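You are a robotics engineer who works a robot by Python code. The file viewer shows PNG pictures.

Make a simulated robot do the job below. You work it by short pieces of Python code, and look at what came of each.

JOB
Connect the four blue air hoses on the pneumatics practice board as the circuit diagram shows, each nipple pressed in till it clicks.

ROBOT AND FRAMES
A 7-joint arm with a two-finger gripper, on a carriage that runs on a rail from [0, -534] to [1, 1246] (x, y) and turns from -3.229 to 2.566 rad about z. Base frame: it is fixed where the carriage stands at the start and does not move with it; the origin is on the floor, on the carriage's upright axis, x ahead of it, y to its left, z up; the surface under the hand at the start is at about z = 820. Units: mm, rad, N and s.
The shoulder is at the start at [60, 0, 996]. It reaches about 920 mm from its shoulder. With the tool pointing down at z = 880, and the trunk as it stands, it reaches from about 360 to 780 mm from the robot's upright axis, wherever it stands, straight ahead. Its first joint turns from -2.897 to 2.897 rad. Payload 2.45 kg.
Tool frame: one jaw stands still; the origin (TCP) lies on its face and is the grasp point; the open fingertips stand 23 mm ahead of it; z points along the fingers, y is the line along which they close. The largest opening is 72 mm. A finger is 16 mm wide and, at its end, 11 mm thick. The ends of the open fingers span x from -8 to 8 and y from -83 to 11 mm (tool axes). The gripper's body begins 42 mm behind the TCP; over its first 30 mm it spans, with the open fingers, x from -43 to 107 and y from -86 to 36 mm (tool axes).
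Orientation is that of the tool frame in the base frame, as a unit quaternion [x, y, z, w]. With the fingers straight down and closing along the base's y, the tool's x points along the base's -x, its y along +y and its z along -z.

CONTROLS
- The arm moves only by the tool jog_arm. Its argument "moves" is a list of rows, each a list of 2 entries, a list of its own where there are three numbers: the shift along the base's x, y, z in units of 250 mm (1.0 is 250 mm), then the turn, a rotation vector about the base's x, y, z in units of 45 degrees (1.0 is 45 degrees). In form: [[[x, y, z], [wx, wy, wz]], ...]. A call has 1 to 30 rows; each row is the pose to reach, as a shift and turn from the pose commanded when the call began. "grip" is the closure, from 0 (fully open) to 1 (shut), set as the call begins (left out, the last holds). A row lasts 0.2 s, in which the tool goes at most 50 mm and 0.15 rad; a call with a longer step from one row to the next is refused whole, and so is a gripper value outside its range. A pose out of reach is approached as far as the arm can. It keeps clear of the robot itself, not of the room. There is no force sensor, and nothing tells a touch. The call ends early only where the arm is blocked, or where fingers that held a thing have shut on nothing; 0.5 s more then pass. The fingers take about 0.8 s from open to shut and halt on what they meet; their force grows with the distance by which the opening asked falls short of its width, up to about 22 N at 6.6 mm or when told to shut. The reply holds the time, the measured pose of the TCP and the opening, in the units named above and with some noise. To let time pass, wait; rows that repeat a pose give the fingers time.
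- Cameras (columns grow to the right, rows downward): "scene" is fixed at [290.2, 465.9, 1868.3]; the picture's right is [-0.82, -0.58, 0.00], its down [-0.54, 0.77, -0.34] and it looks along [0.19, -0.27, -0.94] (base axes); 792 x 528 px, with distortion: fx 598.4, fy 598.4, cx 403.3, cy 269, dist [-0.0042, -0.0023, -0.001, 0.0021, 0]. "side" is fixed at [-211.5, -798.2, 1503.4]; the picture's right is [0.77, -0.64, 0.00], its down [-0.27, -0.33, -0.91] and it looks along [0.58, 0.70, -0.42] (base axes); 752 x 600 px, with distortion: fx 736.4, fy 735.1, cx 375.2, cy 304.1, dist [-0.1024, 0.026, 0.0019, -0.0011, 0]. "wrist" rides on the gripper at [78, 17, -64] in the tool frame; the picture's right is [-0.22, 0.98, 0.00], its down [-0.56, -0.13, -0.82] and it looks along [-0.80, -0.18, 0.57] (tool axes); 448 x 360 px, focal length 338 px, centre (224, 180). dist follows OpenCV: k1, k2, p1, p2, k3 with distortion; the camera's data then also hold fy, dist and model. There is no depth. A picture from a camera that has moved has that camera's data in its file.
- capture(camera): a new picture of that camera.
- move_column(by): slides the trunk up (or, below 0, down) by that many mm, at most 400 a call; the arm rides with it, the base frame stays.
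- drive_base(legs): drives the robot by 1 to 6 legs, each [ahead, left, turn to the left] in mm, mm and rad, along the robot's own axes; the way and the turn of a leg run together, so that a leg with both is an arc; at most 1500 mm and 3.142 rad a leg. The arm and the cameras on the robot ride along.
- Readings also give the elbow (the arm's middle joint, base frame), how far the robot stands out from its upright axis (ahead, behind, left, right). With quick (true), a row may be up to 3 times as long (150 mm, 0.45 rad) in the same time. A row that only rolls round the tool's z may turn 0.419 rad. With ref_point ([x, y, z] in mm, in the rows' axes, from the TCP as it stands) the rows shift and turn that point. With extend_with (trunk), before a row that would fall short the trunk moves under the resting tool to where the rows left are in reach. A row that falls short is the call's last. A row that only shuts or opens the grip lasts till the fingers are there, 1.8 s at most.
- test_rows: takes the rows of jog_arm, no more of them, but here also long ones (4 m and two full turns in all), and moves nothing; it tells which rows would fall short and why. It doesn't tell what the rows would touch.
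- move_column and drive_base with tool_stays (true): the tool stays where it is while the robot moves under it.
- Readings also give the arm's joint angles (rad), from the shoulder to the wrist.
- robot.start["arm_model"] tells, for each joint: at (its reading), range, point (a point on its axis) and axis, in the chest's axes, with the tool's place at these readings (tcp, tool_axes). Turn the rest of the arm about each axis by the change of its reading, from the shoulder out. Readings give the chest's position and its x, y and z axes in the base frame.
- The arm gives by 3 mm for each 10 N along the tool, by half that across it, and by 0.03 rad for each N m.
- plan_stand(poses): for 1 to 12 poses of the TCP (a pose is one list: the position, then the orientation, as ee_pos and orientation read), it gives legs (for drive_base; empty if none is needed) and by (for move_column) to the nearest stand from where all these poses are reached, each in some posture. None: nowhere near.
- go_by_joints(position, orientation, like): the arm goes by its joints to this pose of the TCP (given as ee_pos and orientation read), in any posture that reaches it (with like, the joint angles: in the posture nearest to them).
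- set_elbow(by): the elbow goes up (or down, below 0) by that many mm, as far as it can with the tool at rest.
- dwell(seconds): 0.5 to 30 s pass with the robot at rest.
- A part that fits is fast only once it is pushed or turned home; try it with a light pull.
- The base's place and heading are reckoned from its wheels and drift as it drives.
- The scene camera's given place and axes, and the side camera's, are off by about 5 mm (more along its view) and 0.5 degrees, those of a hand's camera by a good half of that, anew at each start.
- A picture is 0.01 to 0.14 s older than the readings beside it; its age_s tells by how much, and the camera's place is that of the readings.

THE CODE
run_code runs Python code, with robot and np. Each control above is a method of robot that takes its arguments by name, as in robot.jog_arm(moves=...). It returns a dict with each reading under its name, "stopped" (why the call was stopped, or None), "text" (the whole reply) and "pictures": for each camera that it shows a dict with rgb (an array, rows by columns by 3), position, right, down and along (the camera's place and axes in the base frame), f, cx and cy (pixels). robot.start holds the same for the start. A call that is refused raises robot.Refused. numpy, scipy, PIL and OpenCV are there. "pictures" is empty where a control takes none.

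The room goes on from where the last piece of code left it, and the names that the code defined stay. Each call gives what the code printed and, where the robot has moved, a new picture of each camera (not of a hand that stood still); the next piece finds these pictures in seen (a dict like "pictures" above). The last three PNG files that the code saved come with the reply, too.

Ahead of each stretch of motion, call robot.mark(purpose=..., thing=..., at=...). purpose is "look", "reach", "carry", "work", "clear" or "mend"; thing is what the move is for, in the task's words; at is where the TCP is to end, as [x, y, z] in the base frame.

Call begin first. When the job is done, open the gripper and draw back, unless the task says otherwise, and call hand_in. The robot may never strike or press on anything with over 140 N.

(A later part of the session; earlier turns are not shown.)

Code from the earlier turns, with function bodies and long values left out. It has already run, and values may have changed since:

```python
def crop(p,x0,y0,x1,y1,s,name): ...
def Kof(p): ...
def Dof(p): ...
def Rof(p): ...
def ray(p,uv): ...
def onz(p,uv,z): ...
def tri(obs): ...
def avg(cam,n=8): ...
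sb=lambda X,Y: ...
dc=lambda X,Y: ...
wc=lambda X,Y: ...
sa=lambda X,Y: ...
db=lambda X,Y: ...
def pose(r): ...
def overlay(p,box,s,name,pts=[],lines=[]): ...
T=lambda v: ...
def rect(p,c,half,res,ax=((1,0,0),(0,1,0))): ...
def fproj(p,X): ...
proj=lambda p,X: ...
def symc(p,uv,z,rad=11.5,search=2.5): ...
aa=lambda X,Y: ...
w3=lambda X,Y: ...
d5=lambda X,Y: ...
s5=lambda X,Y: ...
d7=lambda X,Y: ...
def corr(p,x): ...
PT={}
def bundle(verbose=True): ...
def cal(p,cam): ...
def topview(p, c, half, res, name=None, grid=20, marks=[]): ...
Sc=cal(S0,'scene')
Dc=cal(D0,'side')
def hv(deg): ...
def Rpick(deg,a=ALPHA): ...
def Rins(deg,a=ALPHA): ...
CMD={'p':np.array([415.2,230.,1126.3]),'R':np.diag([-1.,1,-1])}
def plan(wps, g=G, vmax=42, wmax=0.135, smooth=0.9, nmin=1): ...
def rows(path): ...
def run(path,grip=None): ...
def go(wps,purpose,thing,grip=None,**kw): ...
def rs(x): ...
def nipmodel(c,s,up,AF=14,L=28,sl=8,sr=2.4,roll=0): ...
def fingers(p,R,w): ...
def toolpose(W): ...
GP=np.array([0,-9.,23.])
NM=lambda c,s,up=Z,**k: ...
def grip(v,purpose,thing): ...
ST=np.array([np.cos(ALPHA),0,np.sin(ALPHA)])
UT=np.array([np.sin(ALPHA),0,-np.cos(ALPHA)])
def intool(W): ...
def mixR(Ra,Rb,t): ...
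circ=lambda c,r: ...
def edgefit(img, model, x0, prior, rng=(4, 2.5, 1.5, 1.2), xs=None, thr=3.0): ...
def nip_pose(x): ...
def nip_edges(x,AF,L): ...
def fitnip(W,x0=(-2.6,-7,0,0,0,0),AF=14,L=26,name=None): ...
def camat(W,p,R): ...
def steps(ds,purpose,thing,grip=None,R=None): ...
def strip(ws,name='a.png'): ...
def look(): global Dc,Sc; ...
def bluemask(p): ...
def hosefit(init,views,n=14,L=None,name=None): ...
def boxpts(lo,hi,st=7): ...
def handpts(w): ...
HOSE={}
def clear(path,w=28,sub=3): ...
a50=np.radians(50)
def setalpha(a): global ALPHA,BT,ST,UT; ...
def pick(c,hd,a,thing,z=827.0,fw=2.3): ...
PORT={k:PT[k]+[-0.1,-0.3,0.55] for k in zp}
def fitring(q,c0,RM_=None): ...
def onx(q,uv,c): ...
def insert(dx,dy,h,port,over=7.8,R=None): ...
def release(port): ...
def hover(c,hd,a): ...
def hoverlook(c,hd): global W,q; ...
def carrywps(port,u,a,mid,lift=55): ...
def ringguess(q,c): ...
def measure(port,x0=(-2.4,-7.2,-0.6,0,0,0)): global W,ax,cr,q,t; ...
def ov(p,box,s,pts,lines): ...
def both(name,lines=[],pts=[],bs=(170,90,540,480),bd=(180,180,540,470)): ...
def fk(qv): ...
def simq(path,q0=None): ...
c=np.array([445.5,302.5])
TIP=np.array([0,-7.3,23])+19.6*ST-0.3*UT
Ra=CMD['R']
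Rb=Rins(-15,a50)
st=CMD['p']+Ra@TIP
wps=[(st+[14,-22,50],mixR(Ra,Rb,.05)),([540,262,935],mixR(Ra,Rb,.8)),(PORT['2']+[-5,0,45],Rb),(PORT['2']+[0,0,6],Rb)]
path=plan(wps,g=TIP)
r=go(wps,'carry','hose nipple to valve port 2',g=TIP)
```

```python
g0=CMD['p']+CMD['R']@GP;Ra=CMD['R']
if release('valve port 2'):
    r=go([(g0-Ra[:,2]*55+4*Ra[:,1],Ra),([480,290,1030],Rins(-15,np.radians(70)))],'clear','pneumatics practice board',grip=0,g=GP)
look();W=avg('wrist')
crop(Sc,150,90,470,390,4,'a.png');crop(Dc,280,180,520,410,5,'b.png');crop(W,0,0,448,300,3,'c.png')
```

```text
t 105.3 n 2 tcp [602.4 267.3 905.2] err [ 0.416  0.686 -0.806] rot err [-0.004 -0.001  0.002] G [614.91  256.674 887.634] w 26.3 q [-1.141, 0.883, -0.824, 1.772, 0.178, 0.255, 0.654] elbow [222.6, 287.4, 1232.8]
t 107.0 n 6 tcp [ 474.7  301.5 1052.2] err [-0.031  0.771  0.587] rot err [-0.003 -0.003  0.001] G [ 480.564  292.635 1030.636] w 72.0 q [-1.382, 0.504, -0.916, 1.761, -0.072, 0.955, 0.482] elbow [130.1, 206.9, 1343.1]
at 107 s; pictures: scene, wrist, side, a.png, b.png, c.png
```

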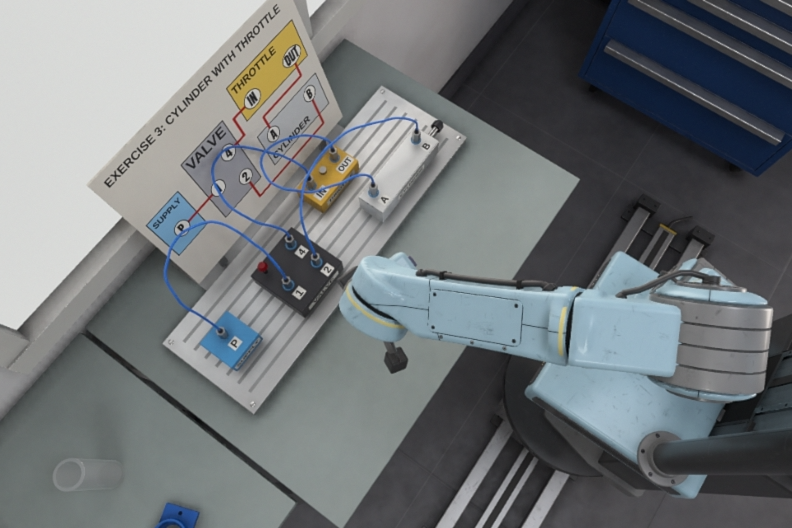

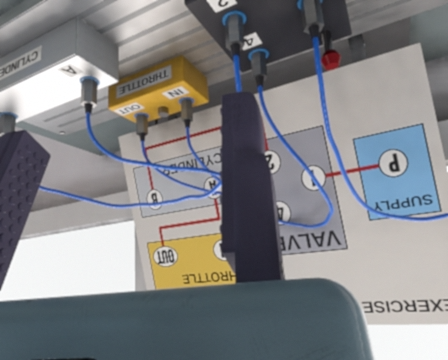

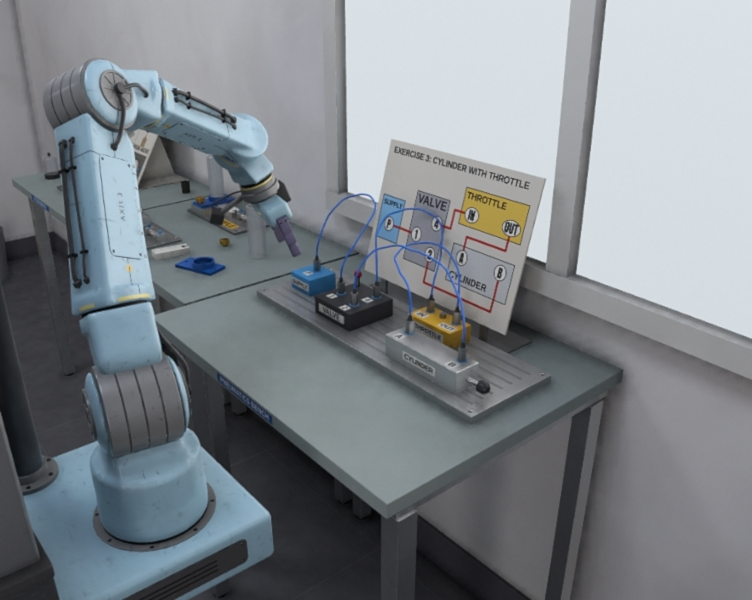

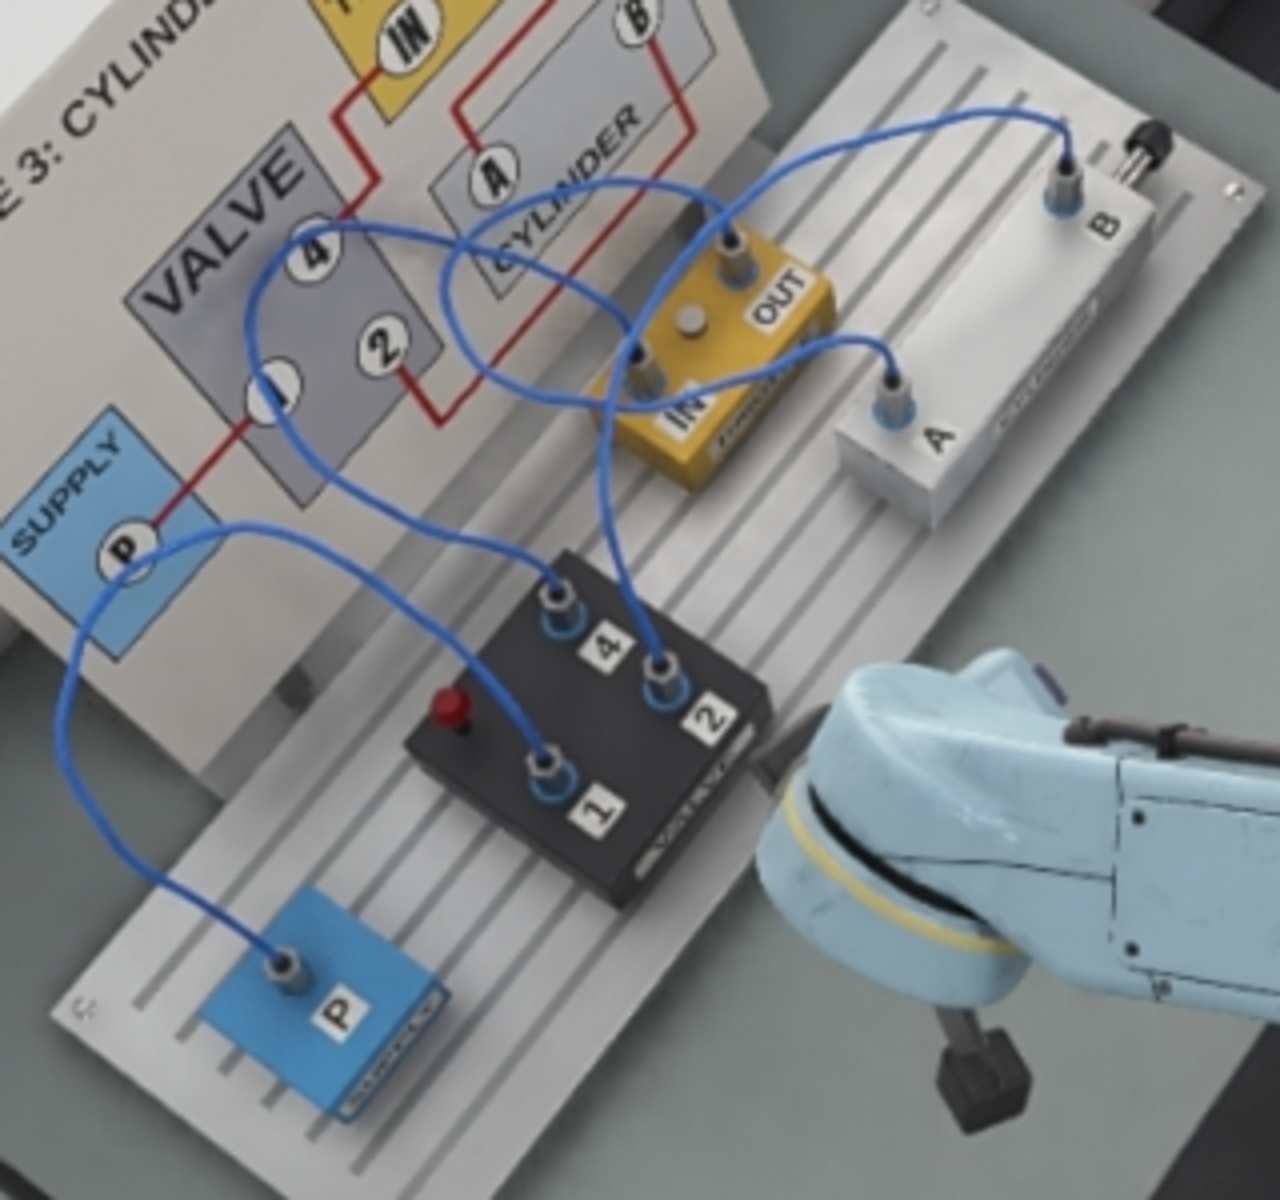

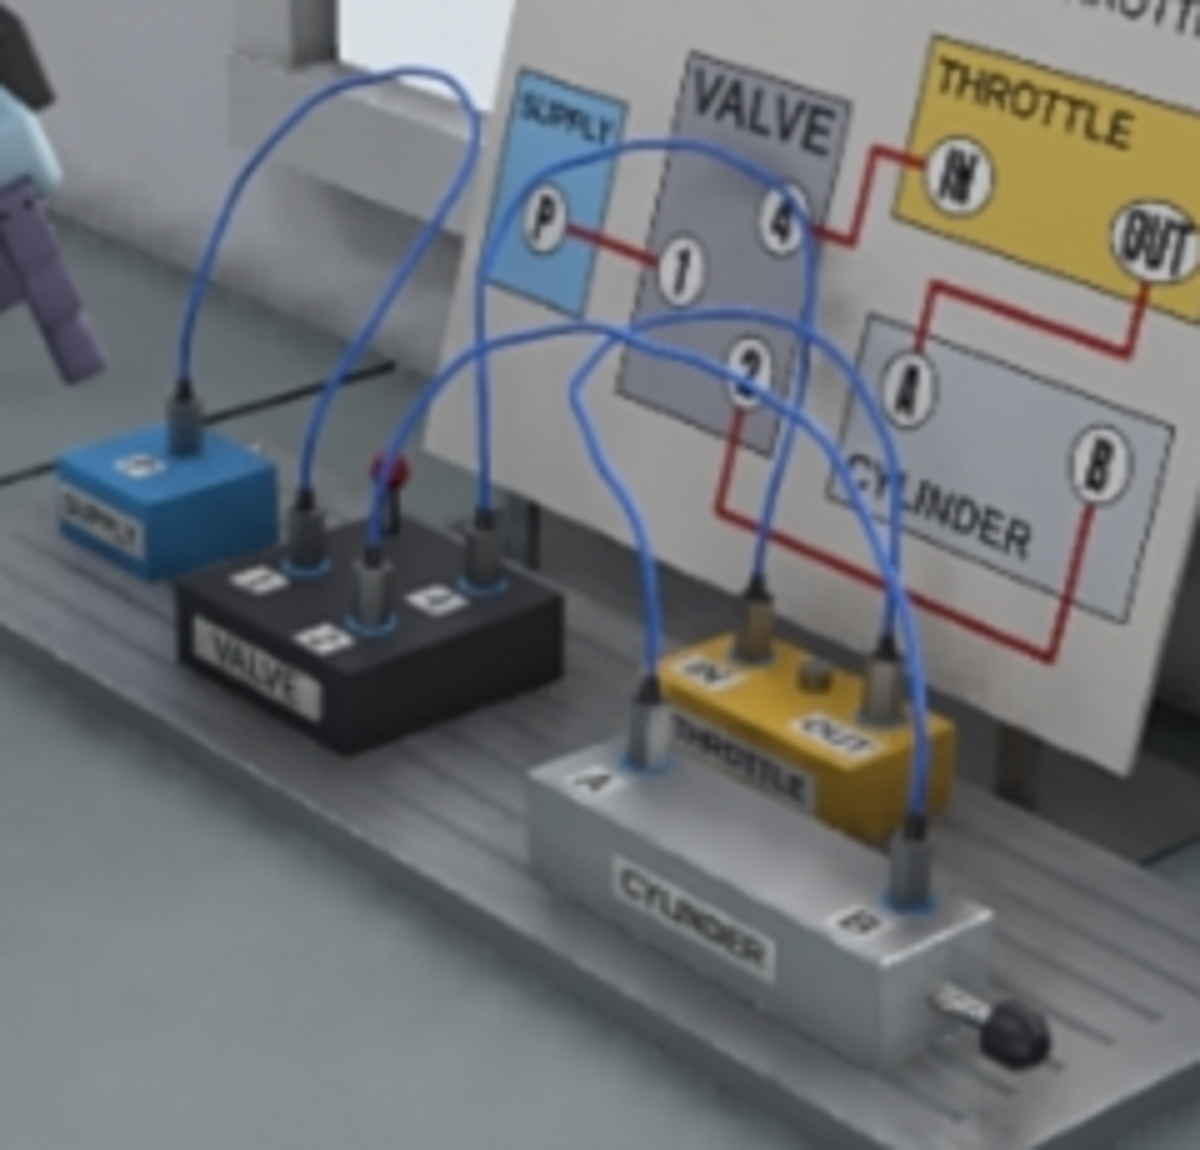

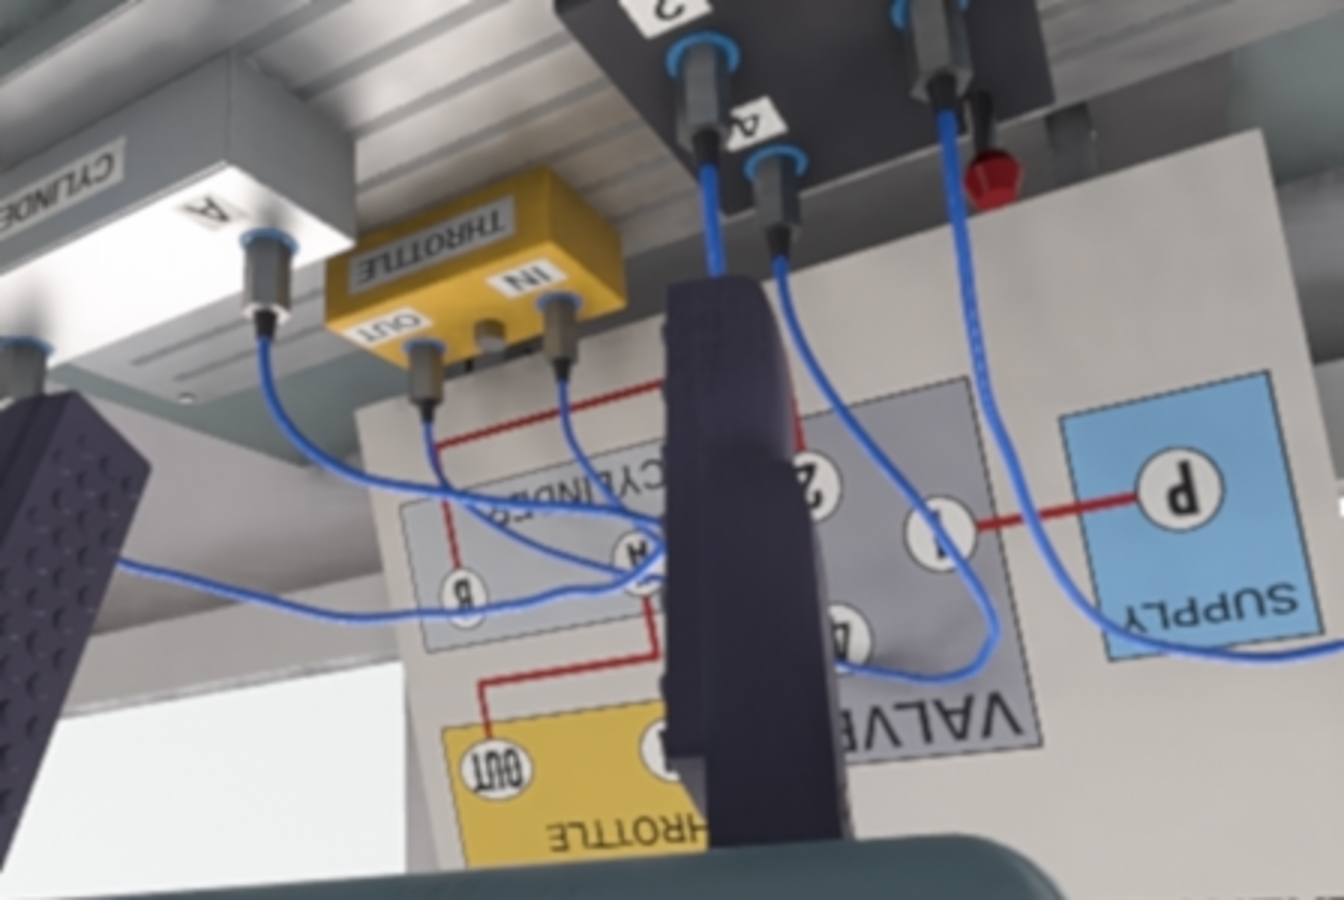

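Request:
hand_in()

```text
Handed in.
```

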